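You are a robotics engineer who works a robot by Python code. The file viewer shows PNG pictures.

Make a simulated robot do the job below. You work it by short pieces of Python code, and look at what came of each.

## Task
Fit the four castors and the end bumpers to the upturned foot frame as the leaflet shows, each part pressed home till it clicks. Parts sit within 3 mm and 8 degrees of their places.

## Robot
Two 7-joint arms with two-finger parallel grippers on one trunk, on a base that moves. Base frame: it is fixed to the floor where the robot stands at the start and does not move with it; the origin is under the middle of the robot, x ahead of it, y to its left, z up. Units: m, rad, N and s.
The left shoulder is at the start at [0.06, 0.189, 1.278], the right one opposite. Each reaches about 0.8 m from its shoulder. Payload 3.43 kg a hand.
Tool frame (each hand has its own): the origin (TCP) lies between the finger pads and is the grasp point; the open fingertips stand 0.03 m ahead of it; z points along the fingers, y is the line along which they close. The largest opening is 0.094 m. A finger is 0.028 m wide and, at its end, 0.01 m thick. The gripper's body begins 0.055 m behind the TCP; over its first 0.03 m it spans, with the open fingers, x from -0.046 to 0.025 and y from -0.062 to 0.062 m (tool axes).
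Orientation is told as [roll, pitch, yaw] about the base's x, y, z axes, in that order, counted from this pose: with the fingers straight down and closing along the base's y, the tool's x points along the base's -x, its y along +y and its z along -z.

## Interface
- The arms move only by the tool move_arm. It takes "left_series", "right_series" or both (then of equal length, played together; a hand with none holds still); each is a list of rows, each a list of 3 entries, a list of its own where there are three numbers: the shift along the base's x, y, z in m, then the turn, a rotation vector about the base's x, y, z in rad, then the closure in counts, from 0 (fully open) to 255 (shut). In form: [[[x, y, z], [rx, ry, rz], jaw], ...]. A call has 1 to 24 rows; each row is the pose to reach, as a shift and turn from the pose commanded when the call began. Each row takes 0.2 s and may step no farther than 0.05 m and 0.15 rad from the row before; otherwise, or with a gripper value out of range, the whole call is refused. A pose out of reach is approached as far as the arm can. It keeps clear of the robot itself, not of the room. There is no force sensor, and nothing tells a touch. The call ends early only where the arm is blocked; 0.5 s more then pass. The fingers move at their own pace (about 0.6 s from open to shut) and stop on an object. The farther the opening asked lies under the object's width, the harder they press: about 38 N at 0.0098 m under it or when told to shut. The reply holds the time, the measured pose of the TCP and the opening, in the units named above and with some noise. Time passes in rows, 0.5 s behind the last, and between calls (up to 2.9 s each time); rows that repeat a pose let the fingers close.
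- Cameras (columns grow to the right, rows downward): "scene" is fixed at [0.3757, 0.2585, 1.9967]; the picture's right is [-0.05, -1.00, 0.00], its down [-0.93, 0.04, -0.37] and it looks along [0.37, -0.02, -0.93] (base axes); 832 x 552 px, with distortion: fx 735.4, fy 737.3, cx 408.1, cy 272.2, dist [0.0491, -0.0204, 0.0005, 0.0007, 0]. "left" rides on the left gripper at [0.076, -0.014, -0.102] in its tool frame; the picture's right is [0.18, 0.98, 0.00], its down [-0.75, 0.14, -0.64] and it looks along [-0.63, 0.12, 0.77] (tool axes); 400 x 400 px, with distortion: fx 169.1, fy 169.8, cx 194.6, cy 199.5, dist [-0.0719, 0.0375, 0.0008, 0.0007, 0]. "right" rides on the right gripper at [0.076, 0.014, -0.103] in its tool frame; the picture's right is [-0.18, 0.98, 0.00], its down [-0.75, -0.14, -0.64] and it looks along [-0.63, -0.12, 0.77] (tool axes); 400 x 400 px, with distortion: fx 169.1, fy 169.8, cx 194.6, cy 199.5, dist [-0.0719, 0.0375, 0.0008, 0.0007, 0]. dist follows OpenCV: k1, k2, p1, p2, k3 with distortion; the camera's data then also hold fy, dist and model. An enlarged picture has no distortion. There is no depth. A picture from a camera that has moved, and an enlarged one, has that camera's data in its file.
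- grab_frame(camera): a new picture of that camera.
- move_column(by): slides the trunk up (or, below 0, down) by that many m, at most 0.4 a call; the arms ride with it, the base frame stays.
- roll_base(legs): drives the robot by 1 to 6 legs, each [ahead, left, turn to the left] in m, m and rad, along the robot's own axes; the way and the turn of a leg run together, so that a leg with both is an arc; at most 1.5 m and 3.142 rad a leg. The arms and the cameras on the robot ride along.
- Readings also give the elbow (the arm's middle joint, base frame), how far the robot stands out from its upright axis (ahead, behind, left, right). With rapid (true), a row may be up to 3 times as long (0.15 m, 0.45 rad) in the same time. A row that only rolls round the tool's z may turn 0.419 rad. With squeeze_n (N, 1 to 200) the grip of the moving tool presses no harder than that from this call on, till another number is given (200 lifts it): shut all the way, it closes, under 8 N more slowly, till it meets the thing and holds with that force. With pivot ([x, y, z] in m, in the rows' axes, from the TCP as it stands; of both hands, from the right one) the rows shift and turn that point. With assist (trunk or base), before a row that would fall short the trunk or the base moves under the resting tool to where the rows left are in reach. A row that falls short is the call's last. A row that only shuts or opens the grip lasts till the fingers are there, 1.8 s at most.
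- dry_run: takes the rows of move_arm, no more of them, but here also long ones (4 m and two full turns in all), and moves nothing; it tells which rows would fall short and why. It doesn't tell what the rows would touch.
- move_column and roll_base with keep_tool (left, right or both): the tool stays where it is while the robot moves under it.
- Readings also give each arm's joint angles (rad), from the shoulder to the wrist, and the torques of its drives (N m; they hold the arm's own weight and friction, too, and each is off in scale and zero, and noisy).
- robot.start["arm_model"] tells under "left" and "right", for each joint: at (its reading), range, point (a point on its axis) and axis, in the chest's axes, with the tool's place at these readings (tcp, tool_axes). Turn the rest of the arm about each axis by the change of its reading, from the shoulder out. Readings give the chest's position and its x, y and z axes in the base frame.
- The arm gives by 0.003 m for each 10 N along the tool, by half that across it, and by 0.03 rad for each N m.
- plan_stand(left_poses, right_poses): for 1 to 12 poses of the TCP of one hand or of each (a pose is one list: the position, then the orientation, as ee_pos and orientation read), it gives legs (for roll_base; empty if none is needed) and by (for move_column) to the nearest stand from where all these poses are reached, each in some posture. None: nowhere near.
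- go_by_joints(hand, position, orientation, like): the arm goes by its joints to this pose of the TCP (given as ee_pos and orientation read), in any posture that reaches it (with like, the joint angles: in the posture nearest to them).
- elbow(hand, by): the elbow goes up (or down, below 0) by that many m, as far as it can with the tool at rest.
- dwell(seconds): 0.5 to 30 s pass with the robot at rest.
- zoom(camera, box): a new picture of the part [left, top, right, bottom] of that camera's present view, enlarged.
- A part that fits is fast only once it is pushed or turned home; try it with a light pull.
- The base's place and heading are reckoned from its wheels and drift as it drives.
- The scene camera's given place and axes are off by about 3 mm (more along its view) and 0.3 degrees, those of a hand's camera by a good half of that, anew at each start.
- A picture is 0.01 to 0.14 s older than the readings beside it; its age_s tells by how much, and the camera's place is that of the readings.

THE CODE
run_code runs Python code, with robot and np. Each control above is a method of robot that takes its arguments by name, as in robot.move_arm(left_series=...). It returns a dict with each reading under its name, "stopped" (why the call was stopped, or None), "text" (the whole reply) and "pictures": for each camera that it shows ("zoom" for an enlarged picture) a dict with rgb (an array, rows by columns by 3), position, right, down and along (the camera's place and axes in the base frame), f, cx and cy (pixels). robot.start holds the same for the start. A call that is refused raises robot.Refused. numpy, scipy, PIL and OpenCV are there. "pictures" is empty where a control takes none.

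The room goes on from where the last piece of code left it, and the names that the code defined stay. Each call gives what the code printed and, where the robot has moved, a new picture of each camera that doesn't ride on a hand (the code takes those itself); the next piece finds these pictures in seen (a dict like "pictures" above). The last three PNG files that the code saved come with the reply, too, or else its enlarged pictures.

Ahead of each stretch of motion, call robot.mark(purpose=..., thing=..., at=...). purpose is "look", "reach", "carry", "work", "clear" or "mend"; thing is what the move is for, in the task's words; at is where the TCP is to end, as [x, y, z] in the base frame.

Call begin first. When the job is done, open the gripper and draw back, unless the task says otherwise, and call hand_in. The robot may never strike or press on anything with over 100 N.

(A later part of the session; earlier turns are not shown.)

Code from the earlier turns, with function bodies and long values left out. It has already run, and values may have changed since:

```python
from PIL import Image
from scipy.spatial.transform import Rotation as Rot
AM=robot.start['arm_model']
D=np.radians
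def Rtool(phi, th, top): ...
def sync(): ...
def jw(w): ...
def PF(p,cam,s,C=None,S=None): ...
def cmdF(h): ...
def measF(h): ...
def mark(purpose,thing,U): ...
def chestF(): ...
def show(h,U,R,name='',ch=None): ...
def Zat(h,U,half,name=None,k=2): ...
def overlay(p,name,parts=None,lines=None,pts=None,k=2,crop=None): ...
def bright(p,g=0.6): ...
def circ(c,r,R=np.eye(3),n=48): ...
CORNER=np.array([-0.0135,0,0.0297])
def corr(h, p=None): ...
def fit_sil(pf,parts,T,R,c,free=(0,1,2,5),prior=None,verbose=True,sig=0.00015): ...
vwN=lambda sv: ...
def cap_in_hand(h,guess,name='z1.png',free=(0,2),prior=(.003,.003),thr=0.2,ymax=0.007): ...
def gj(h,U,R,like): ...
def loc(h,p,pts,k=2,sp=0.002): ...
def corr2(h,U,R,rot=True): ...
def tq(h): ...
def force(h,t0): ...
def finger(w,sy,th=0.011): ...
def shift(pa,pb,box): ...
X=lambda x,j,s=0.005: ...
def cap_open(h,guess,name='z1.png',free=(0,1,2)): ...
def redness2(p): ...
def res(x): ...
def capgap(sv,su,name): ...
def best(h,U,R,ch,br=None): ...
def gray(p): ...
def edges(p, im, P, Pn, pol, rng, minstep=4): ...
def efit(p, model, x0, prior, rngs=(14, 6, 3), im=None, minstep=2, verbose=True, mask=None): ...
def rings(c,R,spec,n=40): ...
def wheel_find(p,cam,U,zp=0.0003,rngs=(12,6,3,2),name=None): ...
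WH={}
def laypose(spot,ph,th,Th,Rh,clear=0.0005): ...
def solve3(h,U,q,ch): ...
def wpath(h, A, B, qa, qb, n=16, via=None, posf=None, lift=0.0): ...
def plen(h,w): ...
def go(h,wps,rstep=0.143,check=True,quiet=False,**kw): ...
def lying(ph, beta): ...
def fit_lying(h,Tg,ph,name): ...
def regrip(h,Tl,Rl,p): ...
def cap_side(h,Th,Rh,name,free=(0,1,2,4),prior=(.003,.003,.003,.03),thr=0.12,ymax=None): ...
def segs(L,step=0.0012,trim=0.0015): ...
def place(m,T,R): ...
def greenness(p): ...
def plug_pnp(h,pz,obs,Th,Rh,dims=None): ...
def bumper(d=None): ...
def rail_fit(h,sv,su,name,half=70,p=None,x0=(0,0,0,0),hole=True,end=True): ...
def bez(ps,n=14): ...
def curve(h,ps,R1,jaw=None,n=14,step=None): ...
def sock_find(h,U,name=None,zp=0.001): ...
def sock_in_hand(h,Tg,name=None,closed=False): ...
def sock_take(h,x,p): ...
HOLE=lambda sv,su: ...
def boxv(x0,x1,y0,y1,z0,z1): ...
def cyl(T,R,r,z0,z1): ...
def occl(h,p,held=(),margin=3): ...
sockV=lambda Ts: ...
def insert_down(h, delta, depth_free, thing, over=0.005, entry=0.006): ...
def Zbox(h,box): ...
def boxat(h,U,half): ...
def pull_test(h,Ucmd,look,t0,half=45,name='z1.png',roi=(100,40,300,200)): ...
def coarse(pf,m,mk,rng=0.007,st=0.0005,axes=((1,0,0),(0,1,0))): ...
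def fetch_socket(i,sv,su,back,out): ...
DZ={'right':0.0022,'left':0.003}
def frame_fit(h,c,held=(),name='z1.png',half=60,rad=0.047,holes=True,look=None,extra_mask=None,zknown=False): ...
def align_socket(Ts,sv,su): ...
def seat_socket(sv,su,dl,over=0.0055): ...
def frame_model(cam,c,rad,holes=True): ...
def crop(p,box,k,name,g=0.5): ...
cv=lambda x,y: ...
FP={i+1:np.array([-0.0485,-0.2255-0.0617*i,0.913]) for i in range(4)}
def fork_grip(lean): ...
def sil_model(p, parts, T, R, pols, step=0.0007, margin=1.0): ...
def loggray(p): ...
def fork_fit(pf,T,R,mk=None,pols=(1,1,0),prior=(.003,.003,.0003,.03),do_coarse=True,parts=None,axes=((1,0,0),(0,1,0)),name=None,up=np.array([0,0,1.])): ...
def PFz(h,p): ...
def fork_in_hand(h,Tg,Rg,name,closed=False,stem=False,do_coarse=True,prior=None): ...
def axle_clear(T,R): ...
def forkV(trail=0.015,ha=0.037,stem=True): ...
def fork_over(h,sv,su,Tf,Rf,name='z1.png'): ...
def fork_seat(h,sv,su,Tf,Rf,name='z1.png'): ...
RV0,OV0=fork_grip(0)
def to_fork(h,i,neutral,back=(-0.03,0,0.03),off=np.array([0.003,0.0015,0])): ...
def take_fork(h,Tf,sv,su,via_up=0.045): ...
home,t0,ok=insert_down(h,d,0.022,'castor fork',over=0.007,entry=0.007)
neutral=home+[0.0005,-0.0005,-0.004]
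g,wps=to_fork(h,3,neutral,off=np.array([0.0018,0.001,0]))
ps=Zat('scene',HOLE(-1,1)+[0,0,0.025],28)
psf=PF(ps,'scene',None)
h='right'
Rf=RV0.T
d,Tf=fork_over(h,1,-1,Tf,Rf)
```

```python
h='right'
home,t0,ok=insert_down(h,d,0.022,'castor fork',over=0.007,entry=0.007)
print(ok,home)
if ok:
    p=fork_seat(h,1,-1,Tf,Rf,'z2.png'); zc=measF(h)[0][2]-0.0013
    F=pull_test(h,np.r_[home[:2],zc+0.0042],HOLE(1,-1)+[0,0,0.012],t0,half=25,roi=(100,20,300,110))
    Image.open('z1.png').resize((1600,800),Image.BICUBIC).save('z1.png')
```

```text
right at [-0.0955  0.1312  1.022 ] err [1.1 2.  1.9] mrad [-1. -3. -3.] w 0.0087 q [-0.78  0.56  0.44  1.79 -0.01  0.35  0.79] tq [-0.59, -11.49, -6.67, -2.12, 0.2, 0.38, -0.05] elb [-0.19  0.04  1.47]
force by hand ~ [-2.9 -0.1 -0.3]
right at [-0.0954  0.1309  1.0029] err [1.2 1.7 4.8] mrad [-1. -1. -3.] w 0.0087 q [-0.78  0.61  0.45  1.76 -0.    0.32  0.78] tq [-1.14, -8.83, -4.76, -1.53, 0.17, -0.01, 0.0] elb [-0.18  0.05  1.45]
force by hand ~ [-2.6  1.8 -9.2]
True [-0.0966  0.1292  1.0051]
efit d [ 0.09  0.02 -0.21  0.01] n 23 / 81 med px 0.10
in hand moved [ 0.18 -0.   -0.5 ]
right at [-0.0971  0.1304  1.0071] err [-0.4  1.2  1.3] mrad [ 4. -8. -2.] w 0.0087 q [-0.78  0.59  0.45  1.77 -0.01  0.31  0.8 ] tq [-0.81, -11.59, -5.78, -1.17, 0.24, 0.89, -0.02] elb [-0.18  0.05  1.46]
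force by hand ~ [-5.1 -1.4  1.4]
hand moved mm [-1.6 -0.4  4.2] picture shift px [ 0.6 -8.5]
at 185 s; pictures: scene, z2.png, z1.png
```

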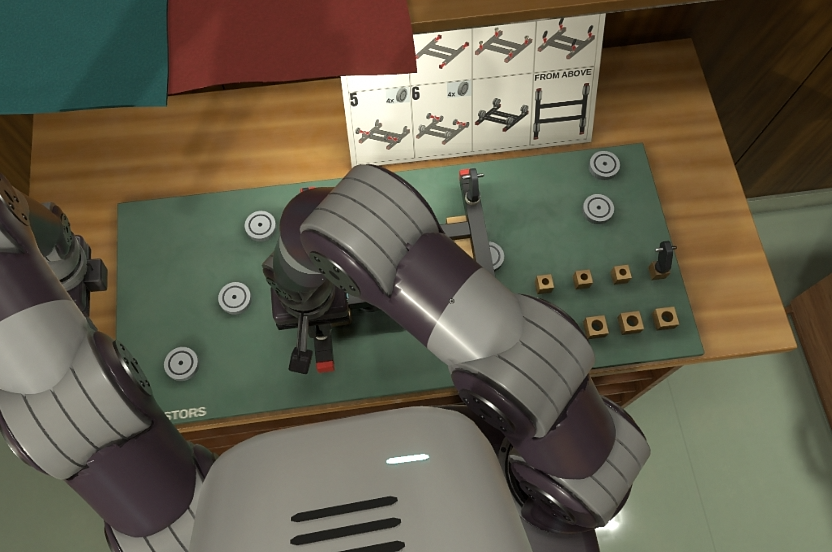

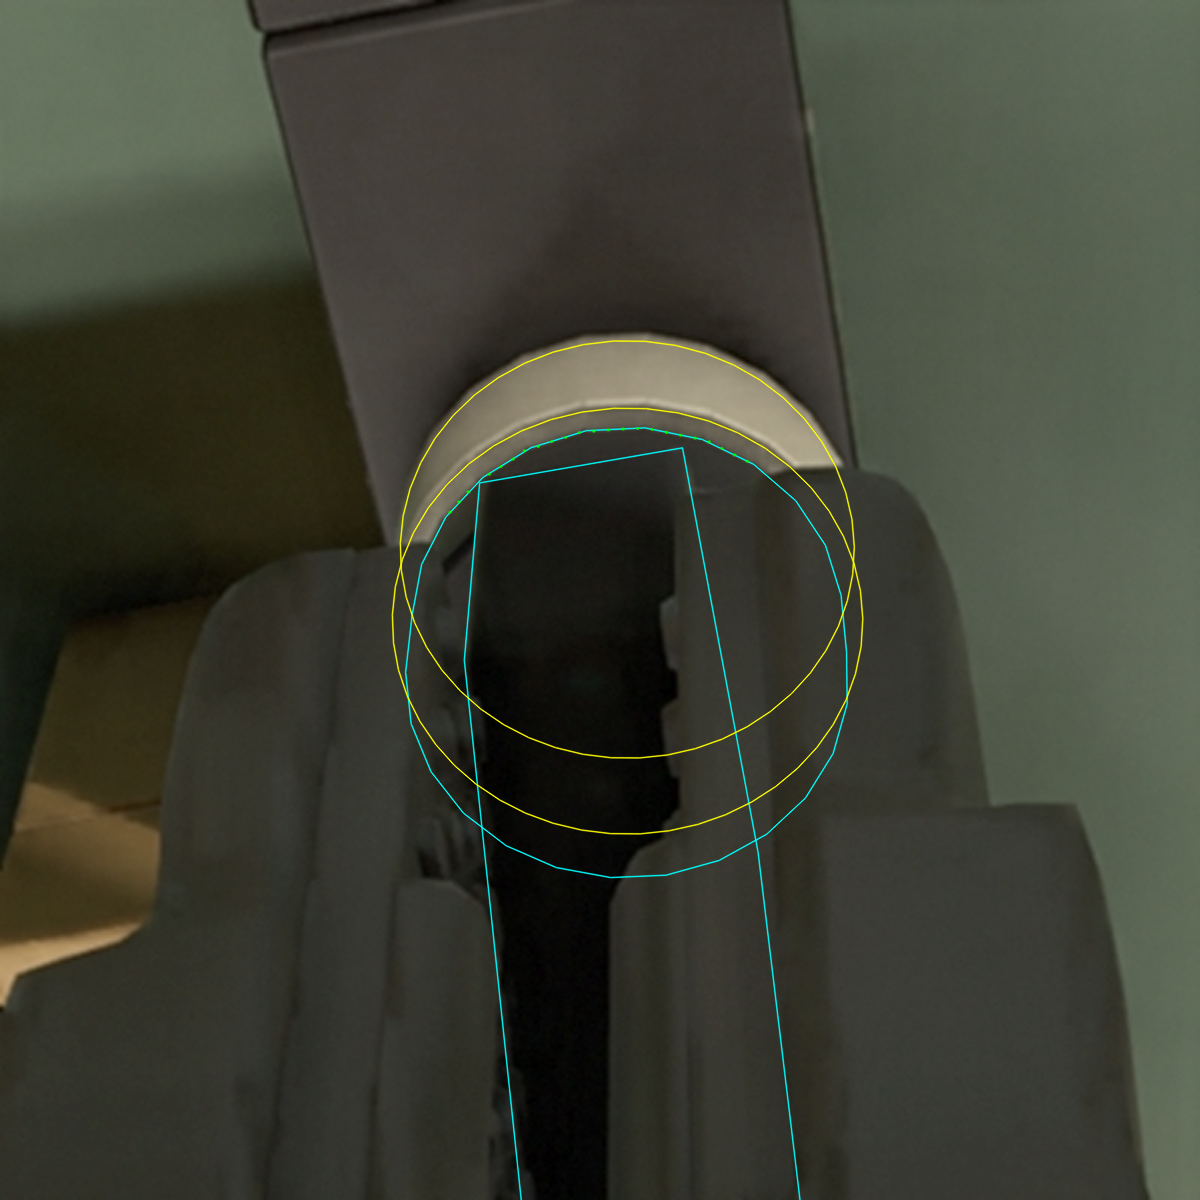

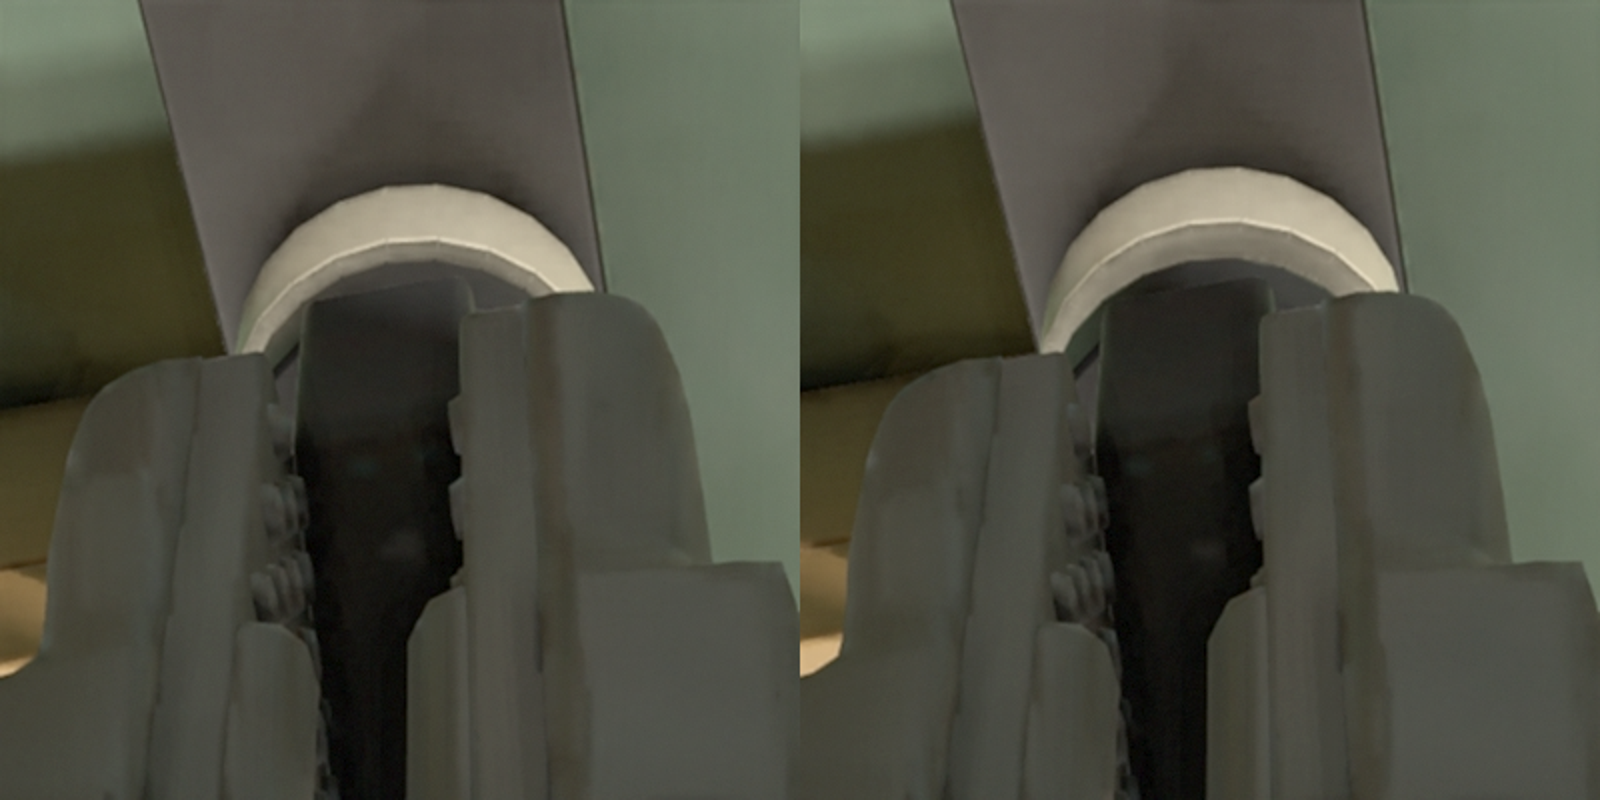

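```python
h='right'
mark('mend','castor fork',home)
home=home+[0.0008,0.0003,0]
go(h,[(home+[0,0,0.023],None,255,0.010)],quiet=True); t0=tq(h)
go(h,[(home+[0,0,0.013],None,255,0.006),(home+[0,0,0.0],None,255,0.008),(home-[0,0,0.0095],None,255,0.0035)]); force(h,t0)
p=fork_seat(h,1,-1,Tf,Rf,'z2.png')
```

```text
right at [-0.0949  0.1309  1.0033] err [0.9 1.4 7.7] mrad [-1. -7. -3.] w 0.0087 q [-0.78  0.61  0.46  1.76 -0.01  0.32  0.79] tq [-1.25, -6.65, -2.25, 0.15, 0.2, 0.14, 0.0] elb [-0.18  0.05  1.45]
force by hand ~ [ -4.5   2.6 -16.3]
efit d [ 0.11  0.02 -0.25  0.01] n 23 / 81 med px 0.12
in hand moved [ 0.28  0.   -0.54]
at 189 s; pictures: scene, z2.png
```

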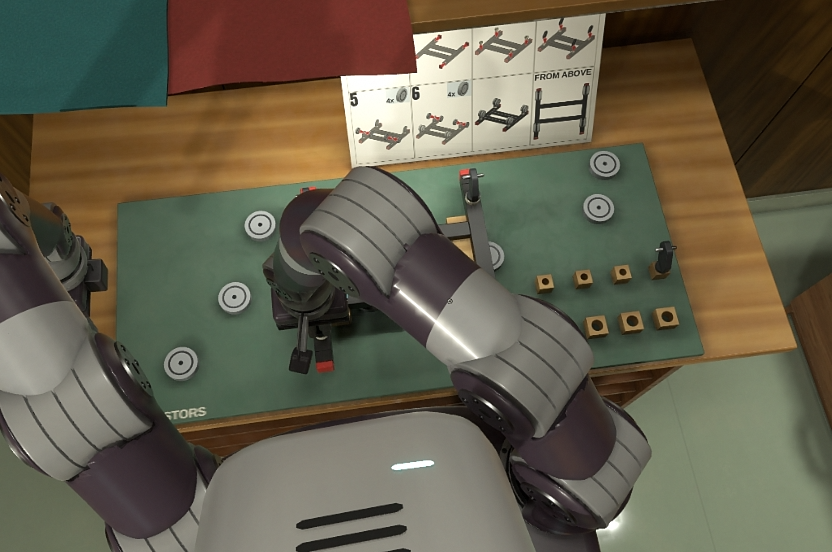

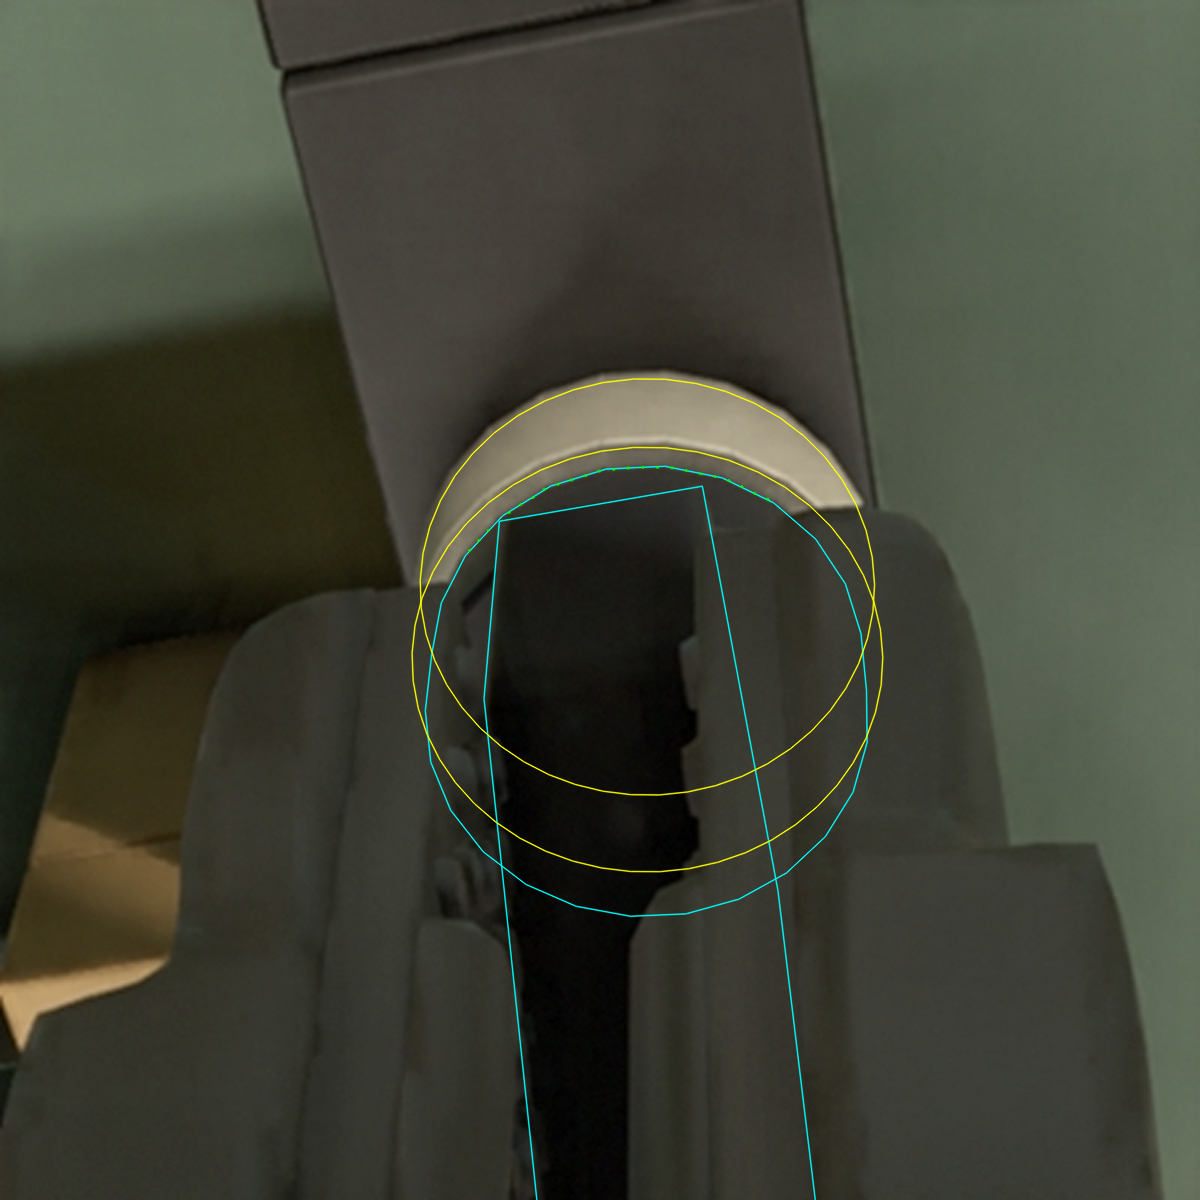

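```python
h='right'
mark('work','castor fork',home)
zc=measF(h)[0][2]-0.0013
F=pull_test(h,np.r_[home[:2]+[0.0005,0.0003],zc+0.004],HOLE(1,-1)+[0,0,0.012],t0,half=25,roi=(100,20,300,110))
Image.open('z1.png').resize((1600,800),Image.BICUBIC).save('z1.png')
```

```text
right at [-0.0939  0.1305  1.0039] err [ 1.4  0.7 -2.1] mrad [-0.  3.  1.] w 0.0087 q [-0.77  0.6   0.46  1.76  0.    0.32  0.77] tq [-0.44, -14.19, -7.72, -1.55, -0.05, 0.82, 0.01] elb [-0.18  0.04  1.46]
force by hand ~ [-4.8 -1.2  7.5]
hand moved mm [ 1.  -0.4  0.6] picture shift px [-0.1 -0. ]
at 190 s; pictures: scene, z1.png
```

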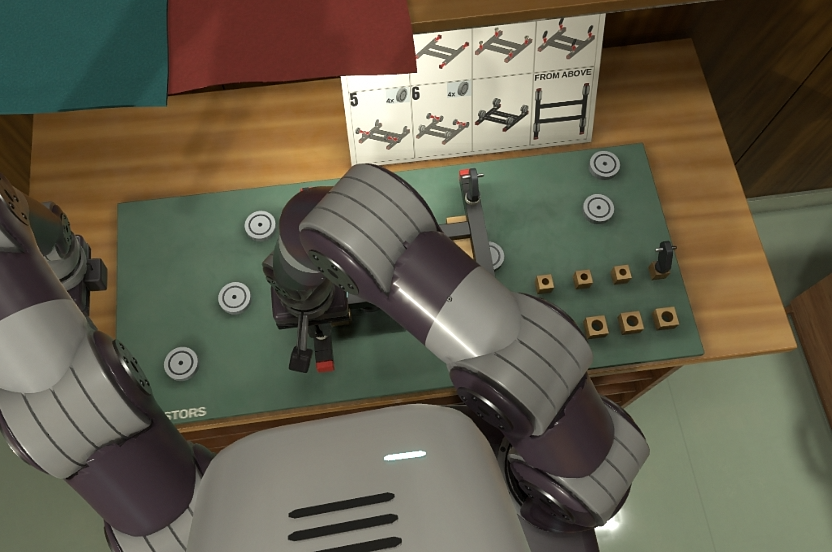

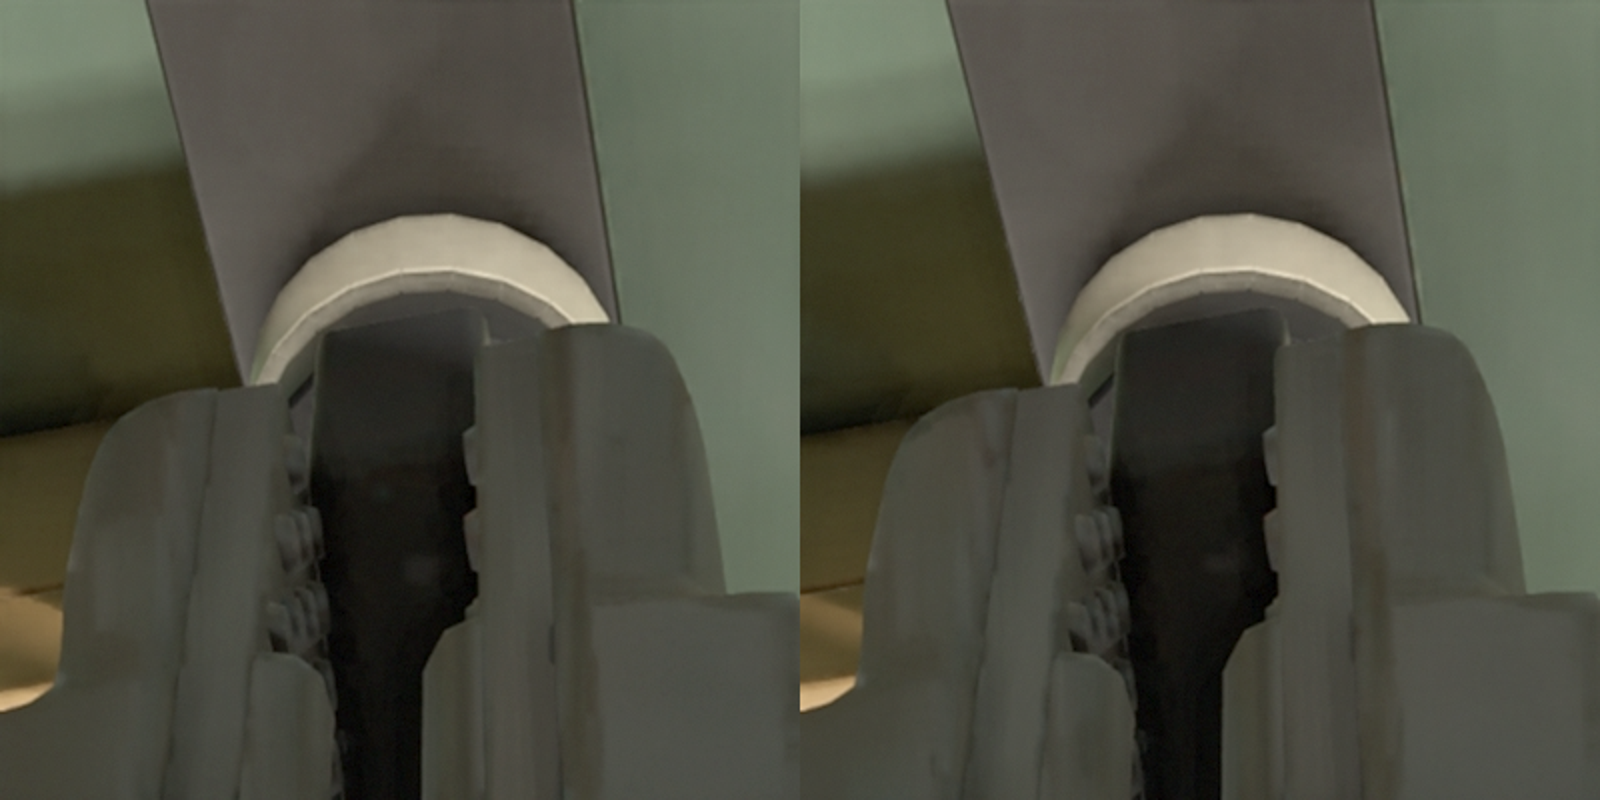

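```python
h='right'
neutral=np.r_[cmdF(h)[0][:2],zc]
def to_fork2(h,i,neutral,off):
    g=np.array(FP[i])+off+OV0-[0,0,DZ[h]]
    mark('clear','castor fork',neutral+[0,0,0.035])
    go(h,[(neutral,None,255,0.01),(None,None,jw(0.03))],quiet=True)
    mark('reach','castor fork',g); top=g+[0,0,0.035]
    P=bez([neutral,neutral+[-0.008,0,0.06],neutral+[-0.005,0,0.05],neutral+[0,-0.08,0.05],top+[0,0.07,0.04],top+[0,0,0.035],top],20)
    for p_ in P[:6]: print(np.round(p_-neutral,3))
    return g,[(p_,RV0,jw(0.03) if k<3 else jw(0.042),0.02 if k<2 else 0.042) for k,p_ in enumerate(P)]+[(g,RV0,jw(0.042),0.02)]
g,wps=to_fork2(h,4,neutral,np.array([0.001,0.001,0]))
go(h,wps)
Tf,Rf=fork_in_hand(h,np.array([-0.0052,0,0.0545]),RV0.T,'z1.png'); print(Tf,np.round(Rot.from_matrix(RV0@Rf).as_rotvec()*1000))
ps=Zat('scene',HOLE(1,-1)+[0,0,0.025],28); psf=PF(ps,'scene',None)
overlay(bright(psf,0.6),'z2.png',[V+HOLE(1,-1)+[0,0,0.008] for V in forkV(stem=False)],lines=[circ(HOLE(1,-1)+[0,0,0.008],0.012)],k=1)
```

```text
[-0.002 -0.     0.016]
[-0.003 -0.002  0.027]
[-0.004 -0.006  0.035]
[-0.004 -0.015  0.041]
[-0.003 -0.029  0.044]
[-0.001 -0.049  0.046]
right at [-0.0512 -0.41    0.9674] err [ 0.8 -0.4  2.9] mrad [ 0. -1.  1.] w 0.0417 q [ 0.75  0.83  0.38  1.54  0.    0.39 -0.76] tq [0.29, -14.6, -7.76, -2.94, -0.08, 0.05, -0.03] elb [-0.15 -0.32  1.41]
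efit d [ 0.12  0.02 -0.19 -0.52] n 196 / 198 med px 0.41
[-0.0039 -0.0007  0.0534] [ 0.  0. -0.]
at 195 s; pictures: scene, z1.png, z2.png
```

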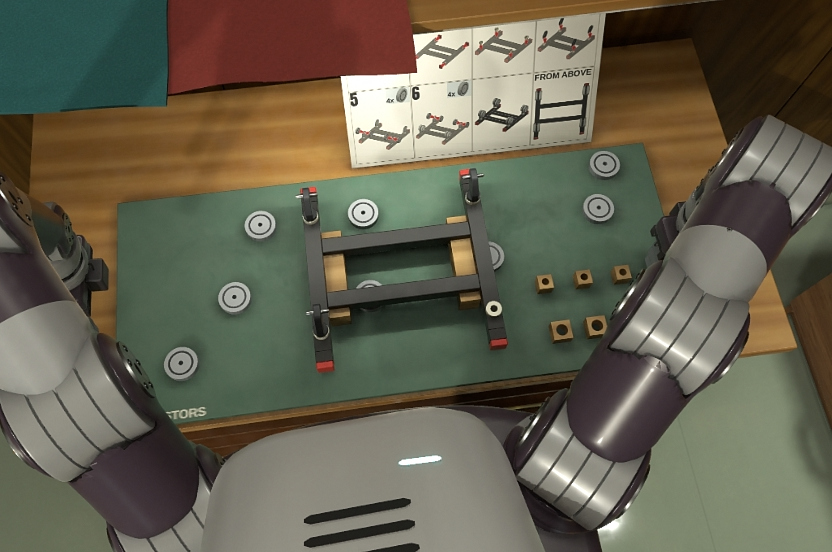

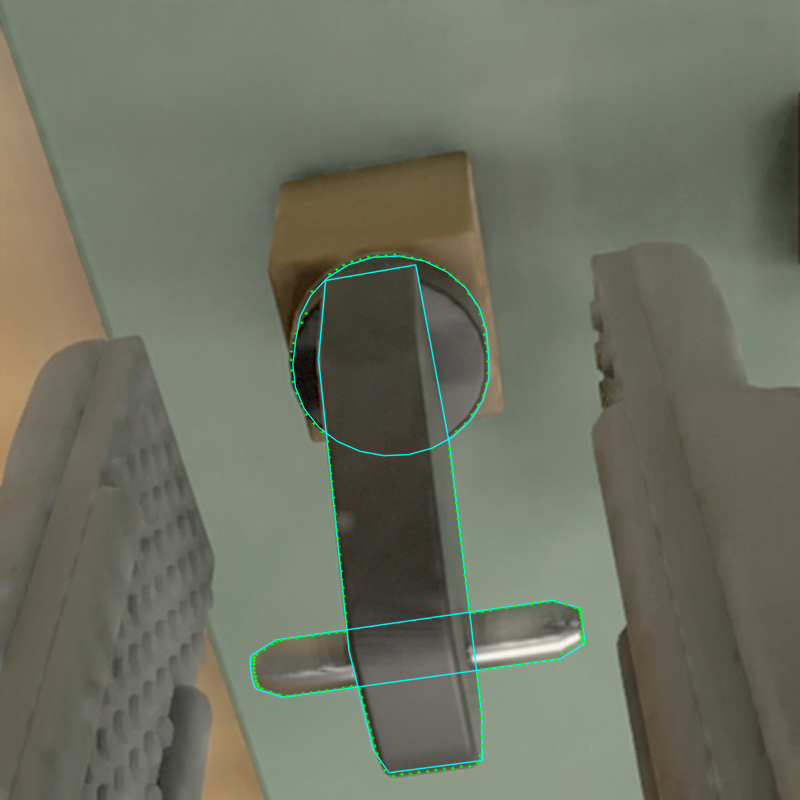

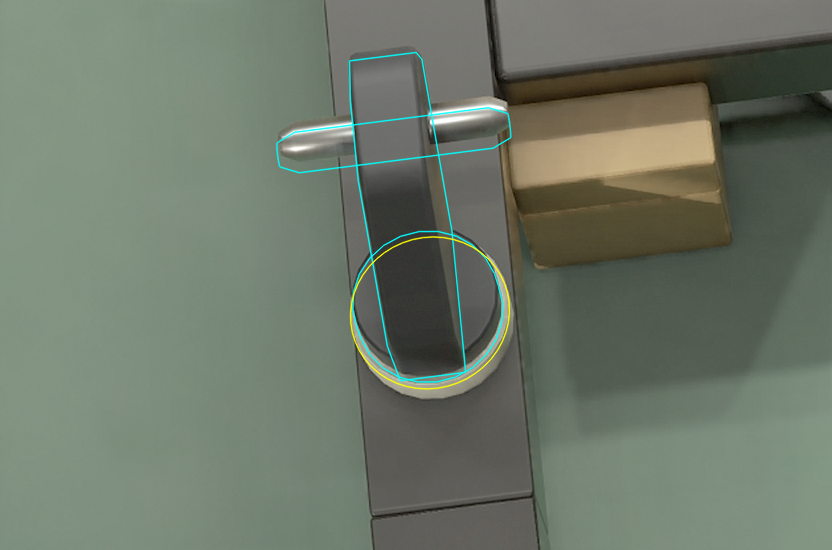

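```python
h='right'
Tf=take_fork(h,Tf,-1,-1); Rf=RV0.T
d,Tf=fork_over(h,-1,-1,Tf,Rf)
```

```text
shift [-0.0013 -0.0004  0.    ]
right at [-0.0538 -0.4097  0.9663] err [-0.5  0.3  1.8] mrad [ 0. -1.  1.] w 0.0087 q [ 0.76  0.83  0.38  1.54  0.    0.39 -0.76] tq [1.03, -13.07, -6.85, -2.71, -0.09, 0.03, -0.06] elb [-0.15 -0.32  1.41]
right at [-0.0971 -0.1288  1.0358] err [0.1 0.9 0.6] mrad [0. 0. 1.] w 0.0087 q [ 0.01  0.3   0.57  2.15  0.    0.12 -0.02] tq [0.66, -8.74, -5.83, -1.78, -0.01, 0.01, -0.05] elb [-0.17 -0.13  1.5 ]
efit d [ 0.02  0.05 -0.01 -0.  ] n 19 / 72 med px 0.77
efit d [ 0.15 -0.85  0.04] n 51 / 80 med px 0.21
in hand [-0.0042  0.0001  0.0534] socket [-0.0929 -0.1299  0.953 ] delta [ 0.0001 -0.0007 -0.031 ] tilt [ 2.  0. -0.]
at 198 s; pictures: scene, z1.png
```

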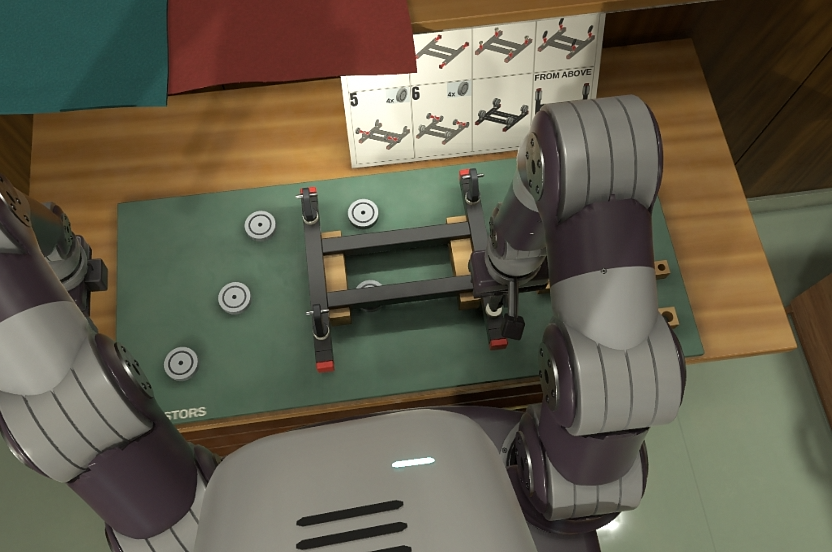

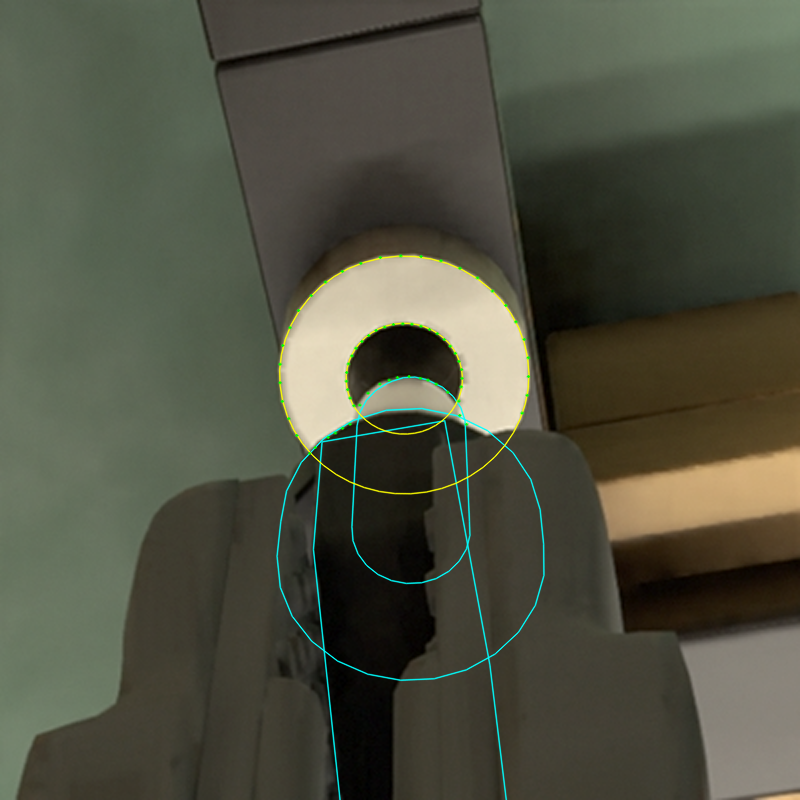

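```python
h='right'
home,t0,ok=insert_down(h,d,0.022,'castor fork',over=0.009,entry=0.007)
print(ok,home)
if ok:
    p=fork_seat(h,-1,-1,Tf,Rf,'z2.png'); zc=measF(h)[0][2]-0.0013
    F=pull_test(h,np.r_[home[:2]+[0.0005,0],zc+0.004],HOLE(-1,-1)+[0,0,0.012],t0,half=25,roi=(100,20,300,110))
    Image.open('z1.png').resize((1600,800),Image.BICUBIC).save('z1.png')
```

```text
right at [-0.0971 -0.1297  1.0206] err [0.1 0.7 1.4] mrad [ 0. -1.  1.] w 0.0087 q [ 0.02  0.34  0.6   2.12  0.01  0.08 -0.03] tq [0.52, -9.55, -5.69, -0.95, -0.12, 0.2, 0.01] elb [-0.16 -0.13  1.49]
force by hand ~ [-1.6  0.3  3.3]
right at [-0.0974 -0.1293  1.0039] err [-0.3  1.   8.7] mrad [-3. -3.  3.] w 0.0087 q [ 0.02  0.4   0.63  2.08  0.01  0.03 -0.03] tq [0.75, -3.72, -1.21, 0.49, -0.01, 0.3, -0.02] elb [-0.14 -0.13  1.48]
force by hand ~ [ -2.3  -0.4 -18.1]
True [-0.0971 -0.1304  1.0043]
efit d [ 0.05  0.   -0.13  0.02] n 19 / 81 med px 0.13
in hand moved [-0.16 -0.31 -0.44]
right at [-0.0968 -0.1291  1.006 ] err [-0.2  1.3 -0.6] mrad [2. 5. 3.] w 0.0087 q [ 0.02  0.34  0.68  2.06  0.01  0.07 -0.03] tq [1.37, -10.63, -6.46, -0.47, -0.31, 0.55, 0.1] elb [-0.15 -0.13  1.48]
force by hand ~ [-3.3 -3.1  9.9]
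hand moved mm [0.6 0.2 2.1] picture shift px [0.1 0.1]
at 202 s; pictures: scene, z2.png, z1.png
```

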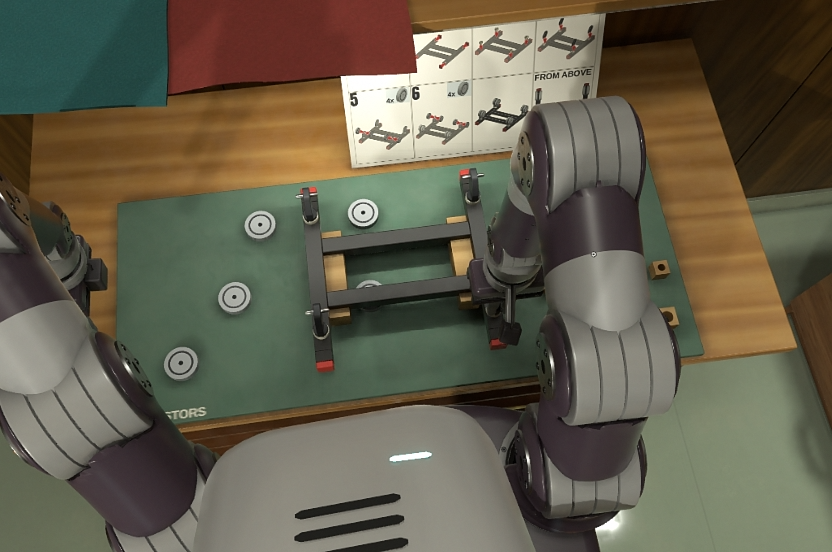

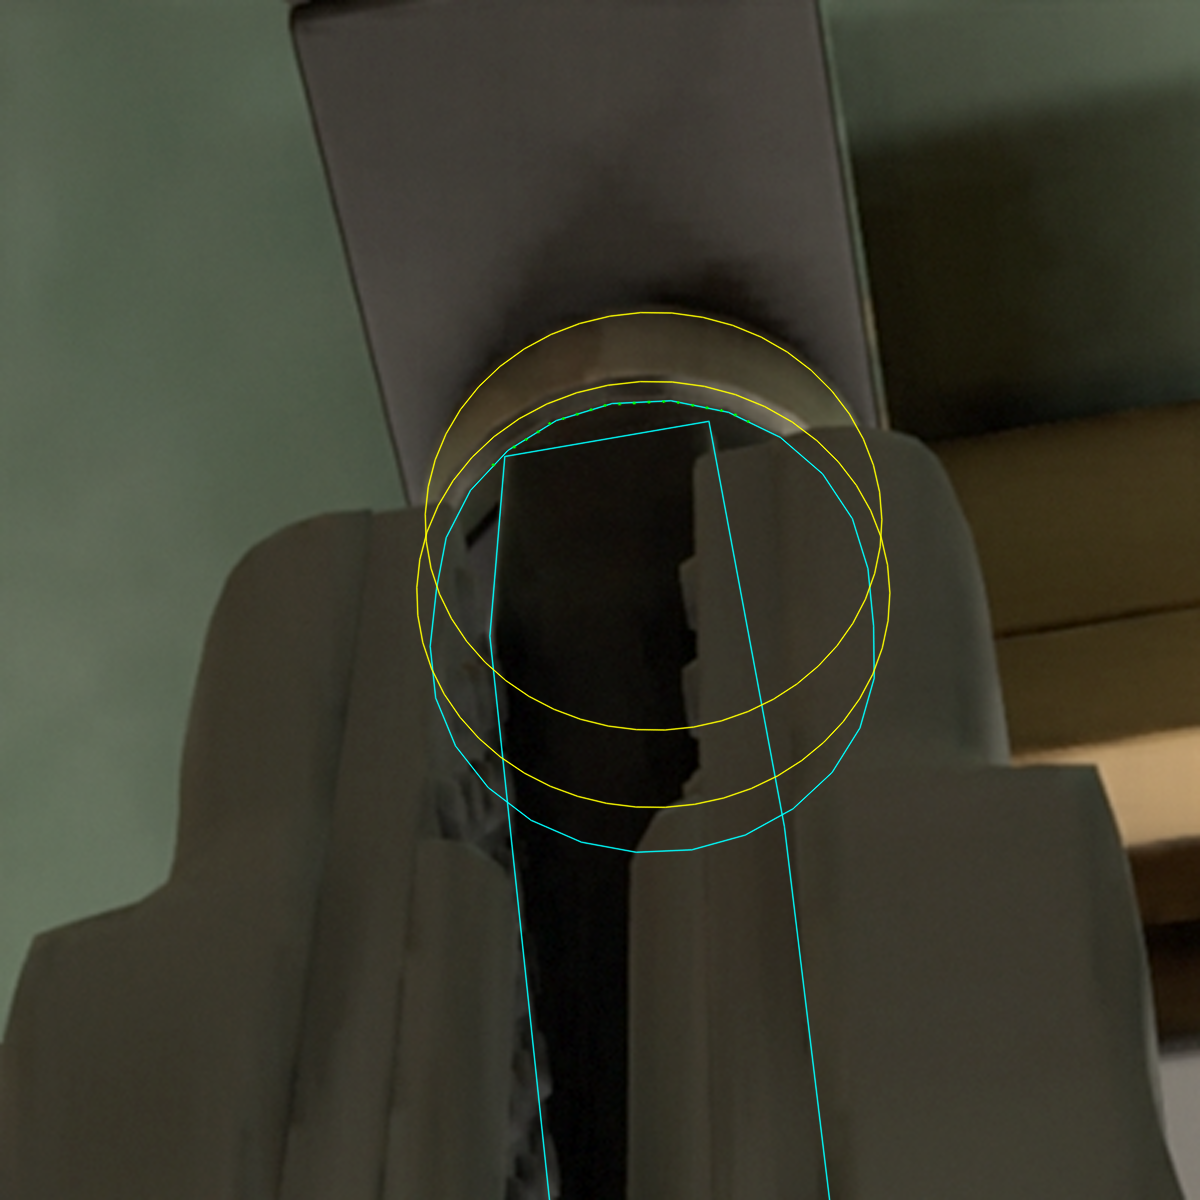

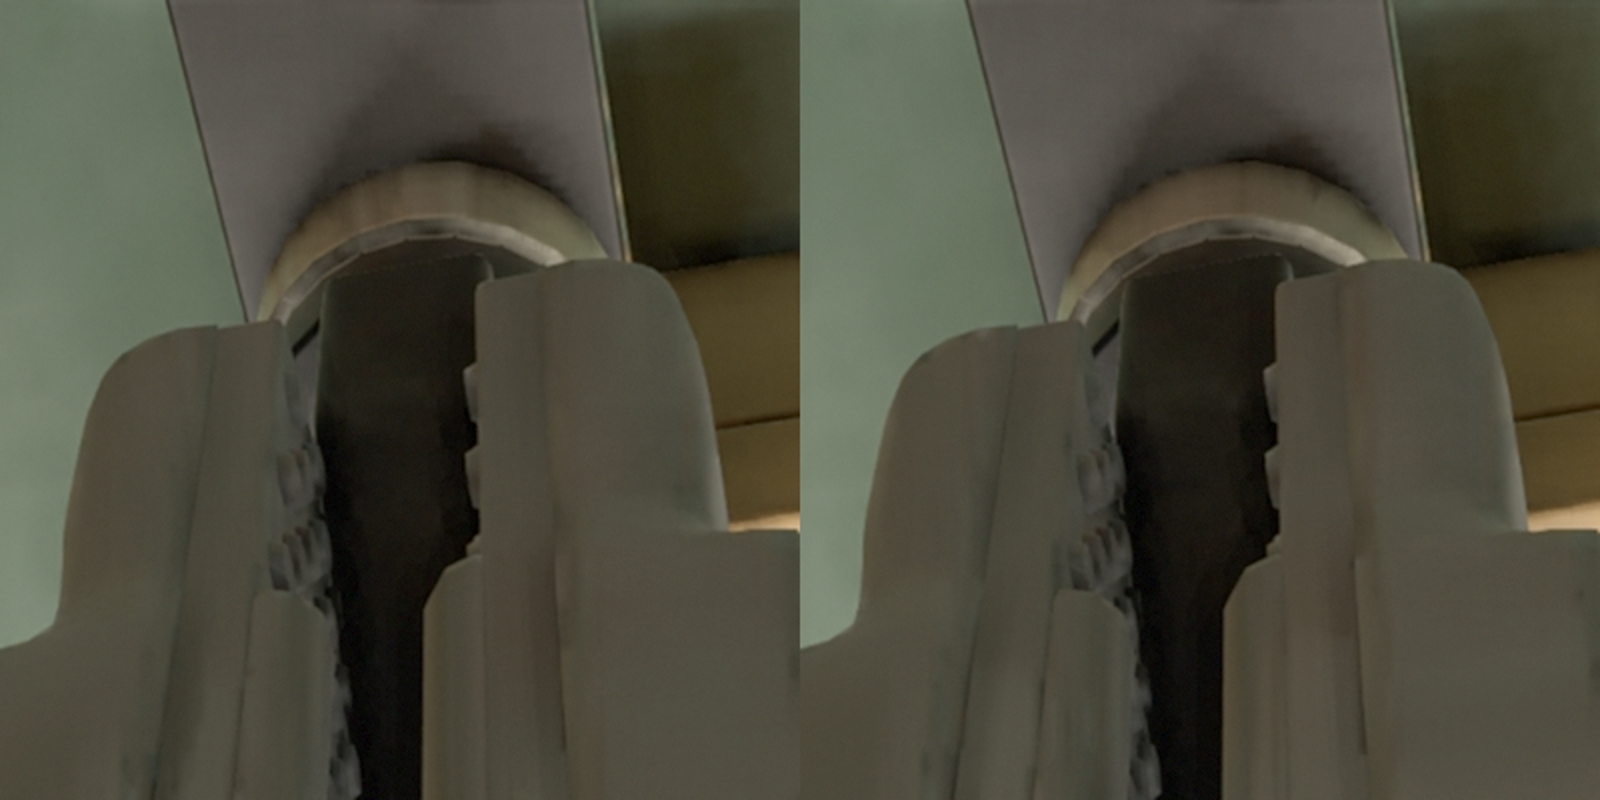

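```python
print(np.round(AM['left']['range'],2), np.round(AM['right']['range'],2)); print(WH, chestF())
def wheel_off(th,s=0.0045,gap=0.002):
    # wheel centre and axis (towards the mat side) in the tool frame, camera on top at the pick
    n=np.array([-np.sin(th),0,np.cos(th)]); hh=np.array([np.cos(th),0,np.sin(th)])
    return CORNER+hh*s-n*(0.007-gap),n
def pick_pose(W,phi,th,**k):
    R=Rtool(phi,th,True); c,n=wheel_off(th,**k); return np.array([W[0],W[1],0.8975])-R@c,R
AX=lambda sv,su:np.array([su*0.095+0.015,sv*0.13,0.990])
def place_pose(sv,su,dirv,th,back=0.0):
    R=Rtool(dirv*np.pi/2,np.pi/2-th,False); c,n=wheel_off(th); return AX(sv,su)-np.array([0,dirv*(0.0125+back),0])-R@c,R
th=D(30); U,R=place_pose(1,-1,-1,th); print(U,R@wheel_off(th)[1])
ch=chestF()
for h,dv in (('left',-1),('right',1)):
    for sv in (1,-1):
        for su in (-1,1):
            for t in (25,30):
                U,R=place_pose(sv,su,dv,D(t)); print(h,sv,su,t,'-:',best(h,U,R,ch,-1),'  +:',best(h,U,R,ch,1))
```

```text
[[-2.25  2.25]
 [-0.31  2.71]
 [-0.45  1.66]
 [ 0.03  2.57]
 [-2.86  2.86]
 [-2.01  0.96]
 [-3.    3.  ]] [[-2.25  2.25]
 [-0.31  2.71]
 [-0.45  1.66]
 [ 0.03  2.57]
 [-2.86  2.86]
 [-2.01  0.96]
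 [-3.    3.  ]]
{'W1': array([0.1157, 0.2161, 0.9042]), 'W2': array([-0.0049,  0.2637,  0.9041]), 'W3': array([-0.1005,  0.3487,  0.904 ]), 'W4': array([0.1153, 0.0463, 0.9041]), 'W7': array([ 0.0725, -0.3416,  0.9037]), 'W8': array([ 0.1522, -0.3709,  0.9039])} (array([-0.4144,  0.0637,  1.2763]), array([[ 1.    , -0.003 ,  0.0026],
       [ 0.003 ,  1.    ,  0.001 ],
       [-0.0026, -0.001 ,  1.    ]]))
[-0.08    0.17    0.9977] [ 0. -1. -0.]
left 1 -1 25 -: [ 0.36  0.83  0.71  1.66 -1.9  -1.11 -0.06] al 3.20 m 0.89 n 10   +: none
left 1 -1 30 -: [ 0.33  0.78  0.67  1.74 -1.87 -1.03 -0.07] al 3.20 m 0.82 n 10   +: none
left 1 1 25 -: [ 0.22  1.23  0.33  1.04 -1.98 -1.31  0.55] al 2.60 m 0.70 n 8   +: none
left 1 1 30 -: [ 0.2   1.17  0.33  1.1  -2.02 -1.22  0.56] al 2.60 m 0.78 n 9   +: none
left -1 -1 25 -: [-0.52  0.9   0.6   1.65 -1.05 -1.14 -0.01] al 3.15 m 0.87 n 9   +: none
left -1 -1 30 -: [-0.54  0.8   0.67  1.63 -1.06 -1.03  0.04] al 3.10 m 0.93 n 10   +: [-0.54  0.37  1.51  0.92  1.89  0.9  -2.77] al 2.80 m 0.06 n 5
left -1 1 25 -: [-0.33  1.21  0.48  0.8  -1.6  -1.03  0.72] al 2.50 m 0.77 n 7   +: none
left -1 1 30 -: [-0.34  1.19  0.42  0.9  -1.65 -0.96  0.76] al 2.50 m 0.86 n 8   +: [-0.34  1.3   0.14  1.11  1.52  0.96 -2.44] al 2.55 m 0.00 n 1
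right 1 -1 25 -: [-0.11  0.79  0.78  1.68 -1.41 -1.15 -0.12] al 3.25 m 0.86 n 9   +: none
right 1 -1 30 -: [-0.14  0.67  0.86  1.67 -1.4  -1.06 -0.07] al 3.20 m 0.80 n 10   +: none
right 1 1 25 -: [-0.06  1.12  0.56  0.93 -1.75 -1.17  0.59] al 2.60 m 0.84 n 9   +: none
right 1 1 30 -: [-0.08  1.07  0.52  1.01 -1.79 -1.09  0.62] al 2.60 m 0.92 n 8   +: none
right -1 -1 25 -: [ 0.7   1.04  0.37  1.64 -2.3  -1.19  0.07] al 3.05 m 0.57 n 10   +: none
right -1 -1 30 -: [ 0.68  0.98  0.38  1.7  -2.29 -1.11  0.08] al 3.05 m 0.58 n 10   +: none
right -1 1 25 -: [ 0.46  1.38  0.29  0.74 -2.19 -1.53  0.65] al 2.40 m 0.48 n 7   +: none
right -1 1 30 -: [ 0.45  1.36  0.14  0.95 -2.23 -1.42  0.62] al 2.45 m 0.59 n 7   +: none
at 202 s; pictures: none, as the robot has not moved
```

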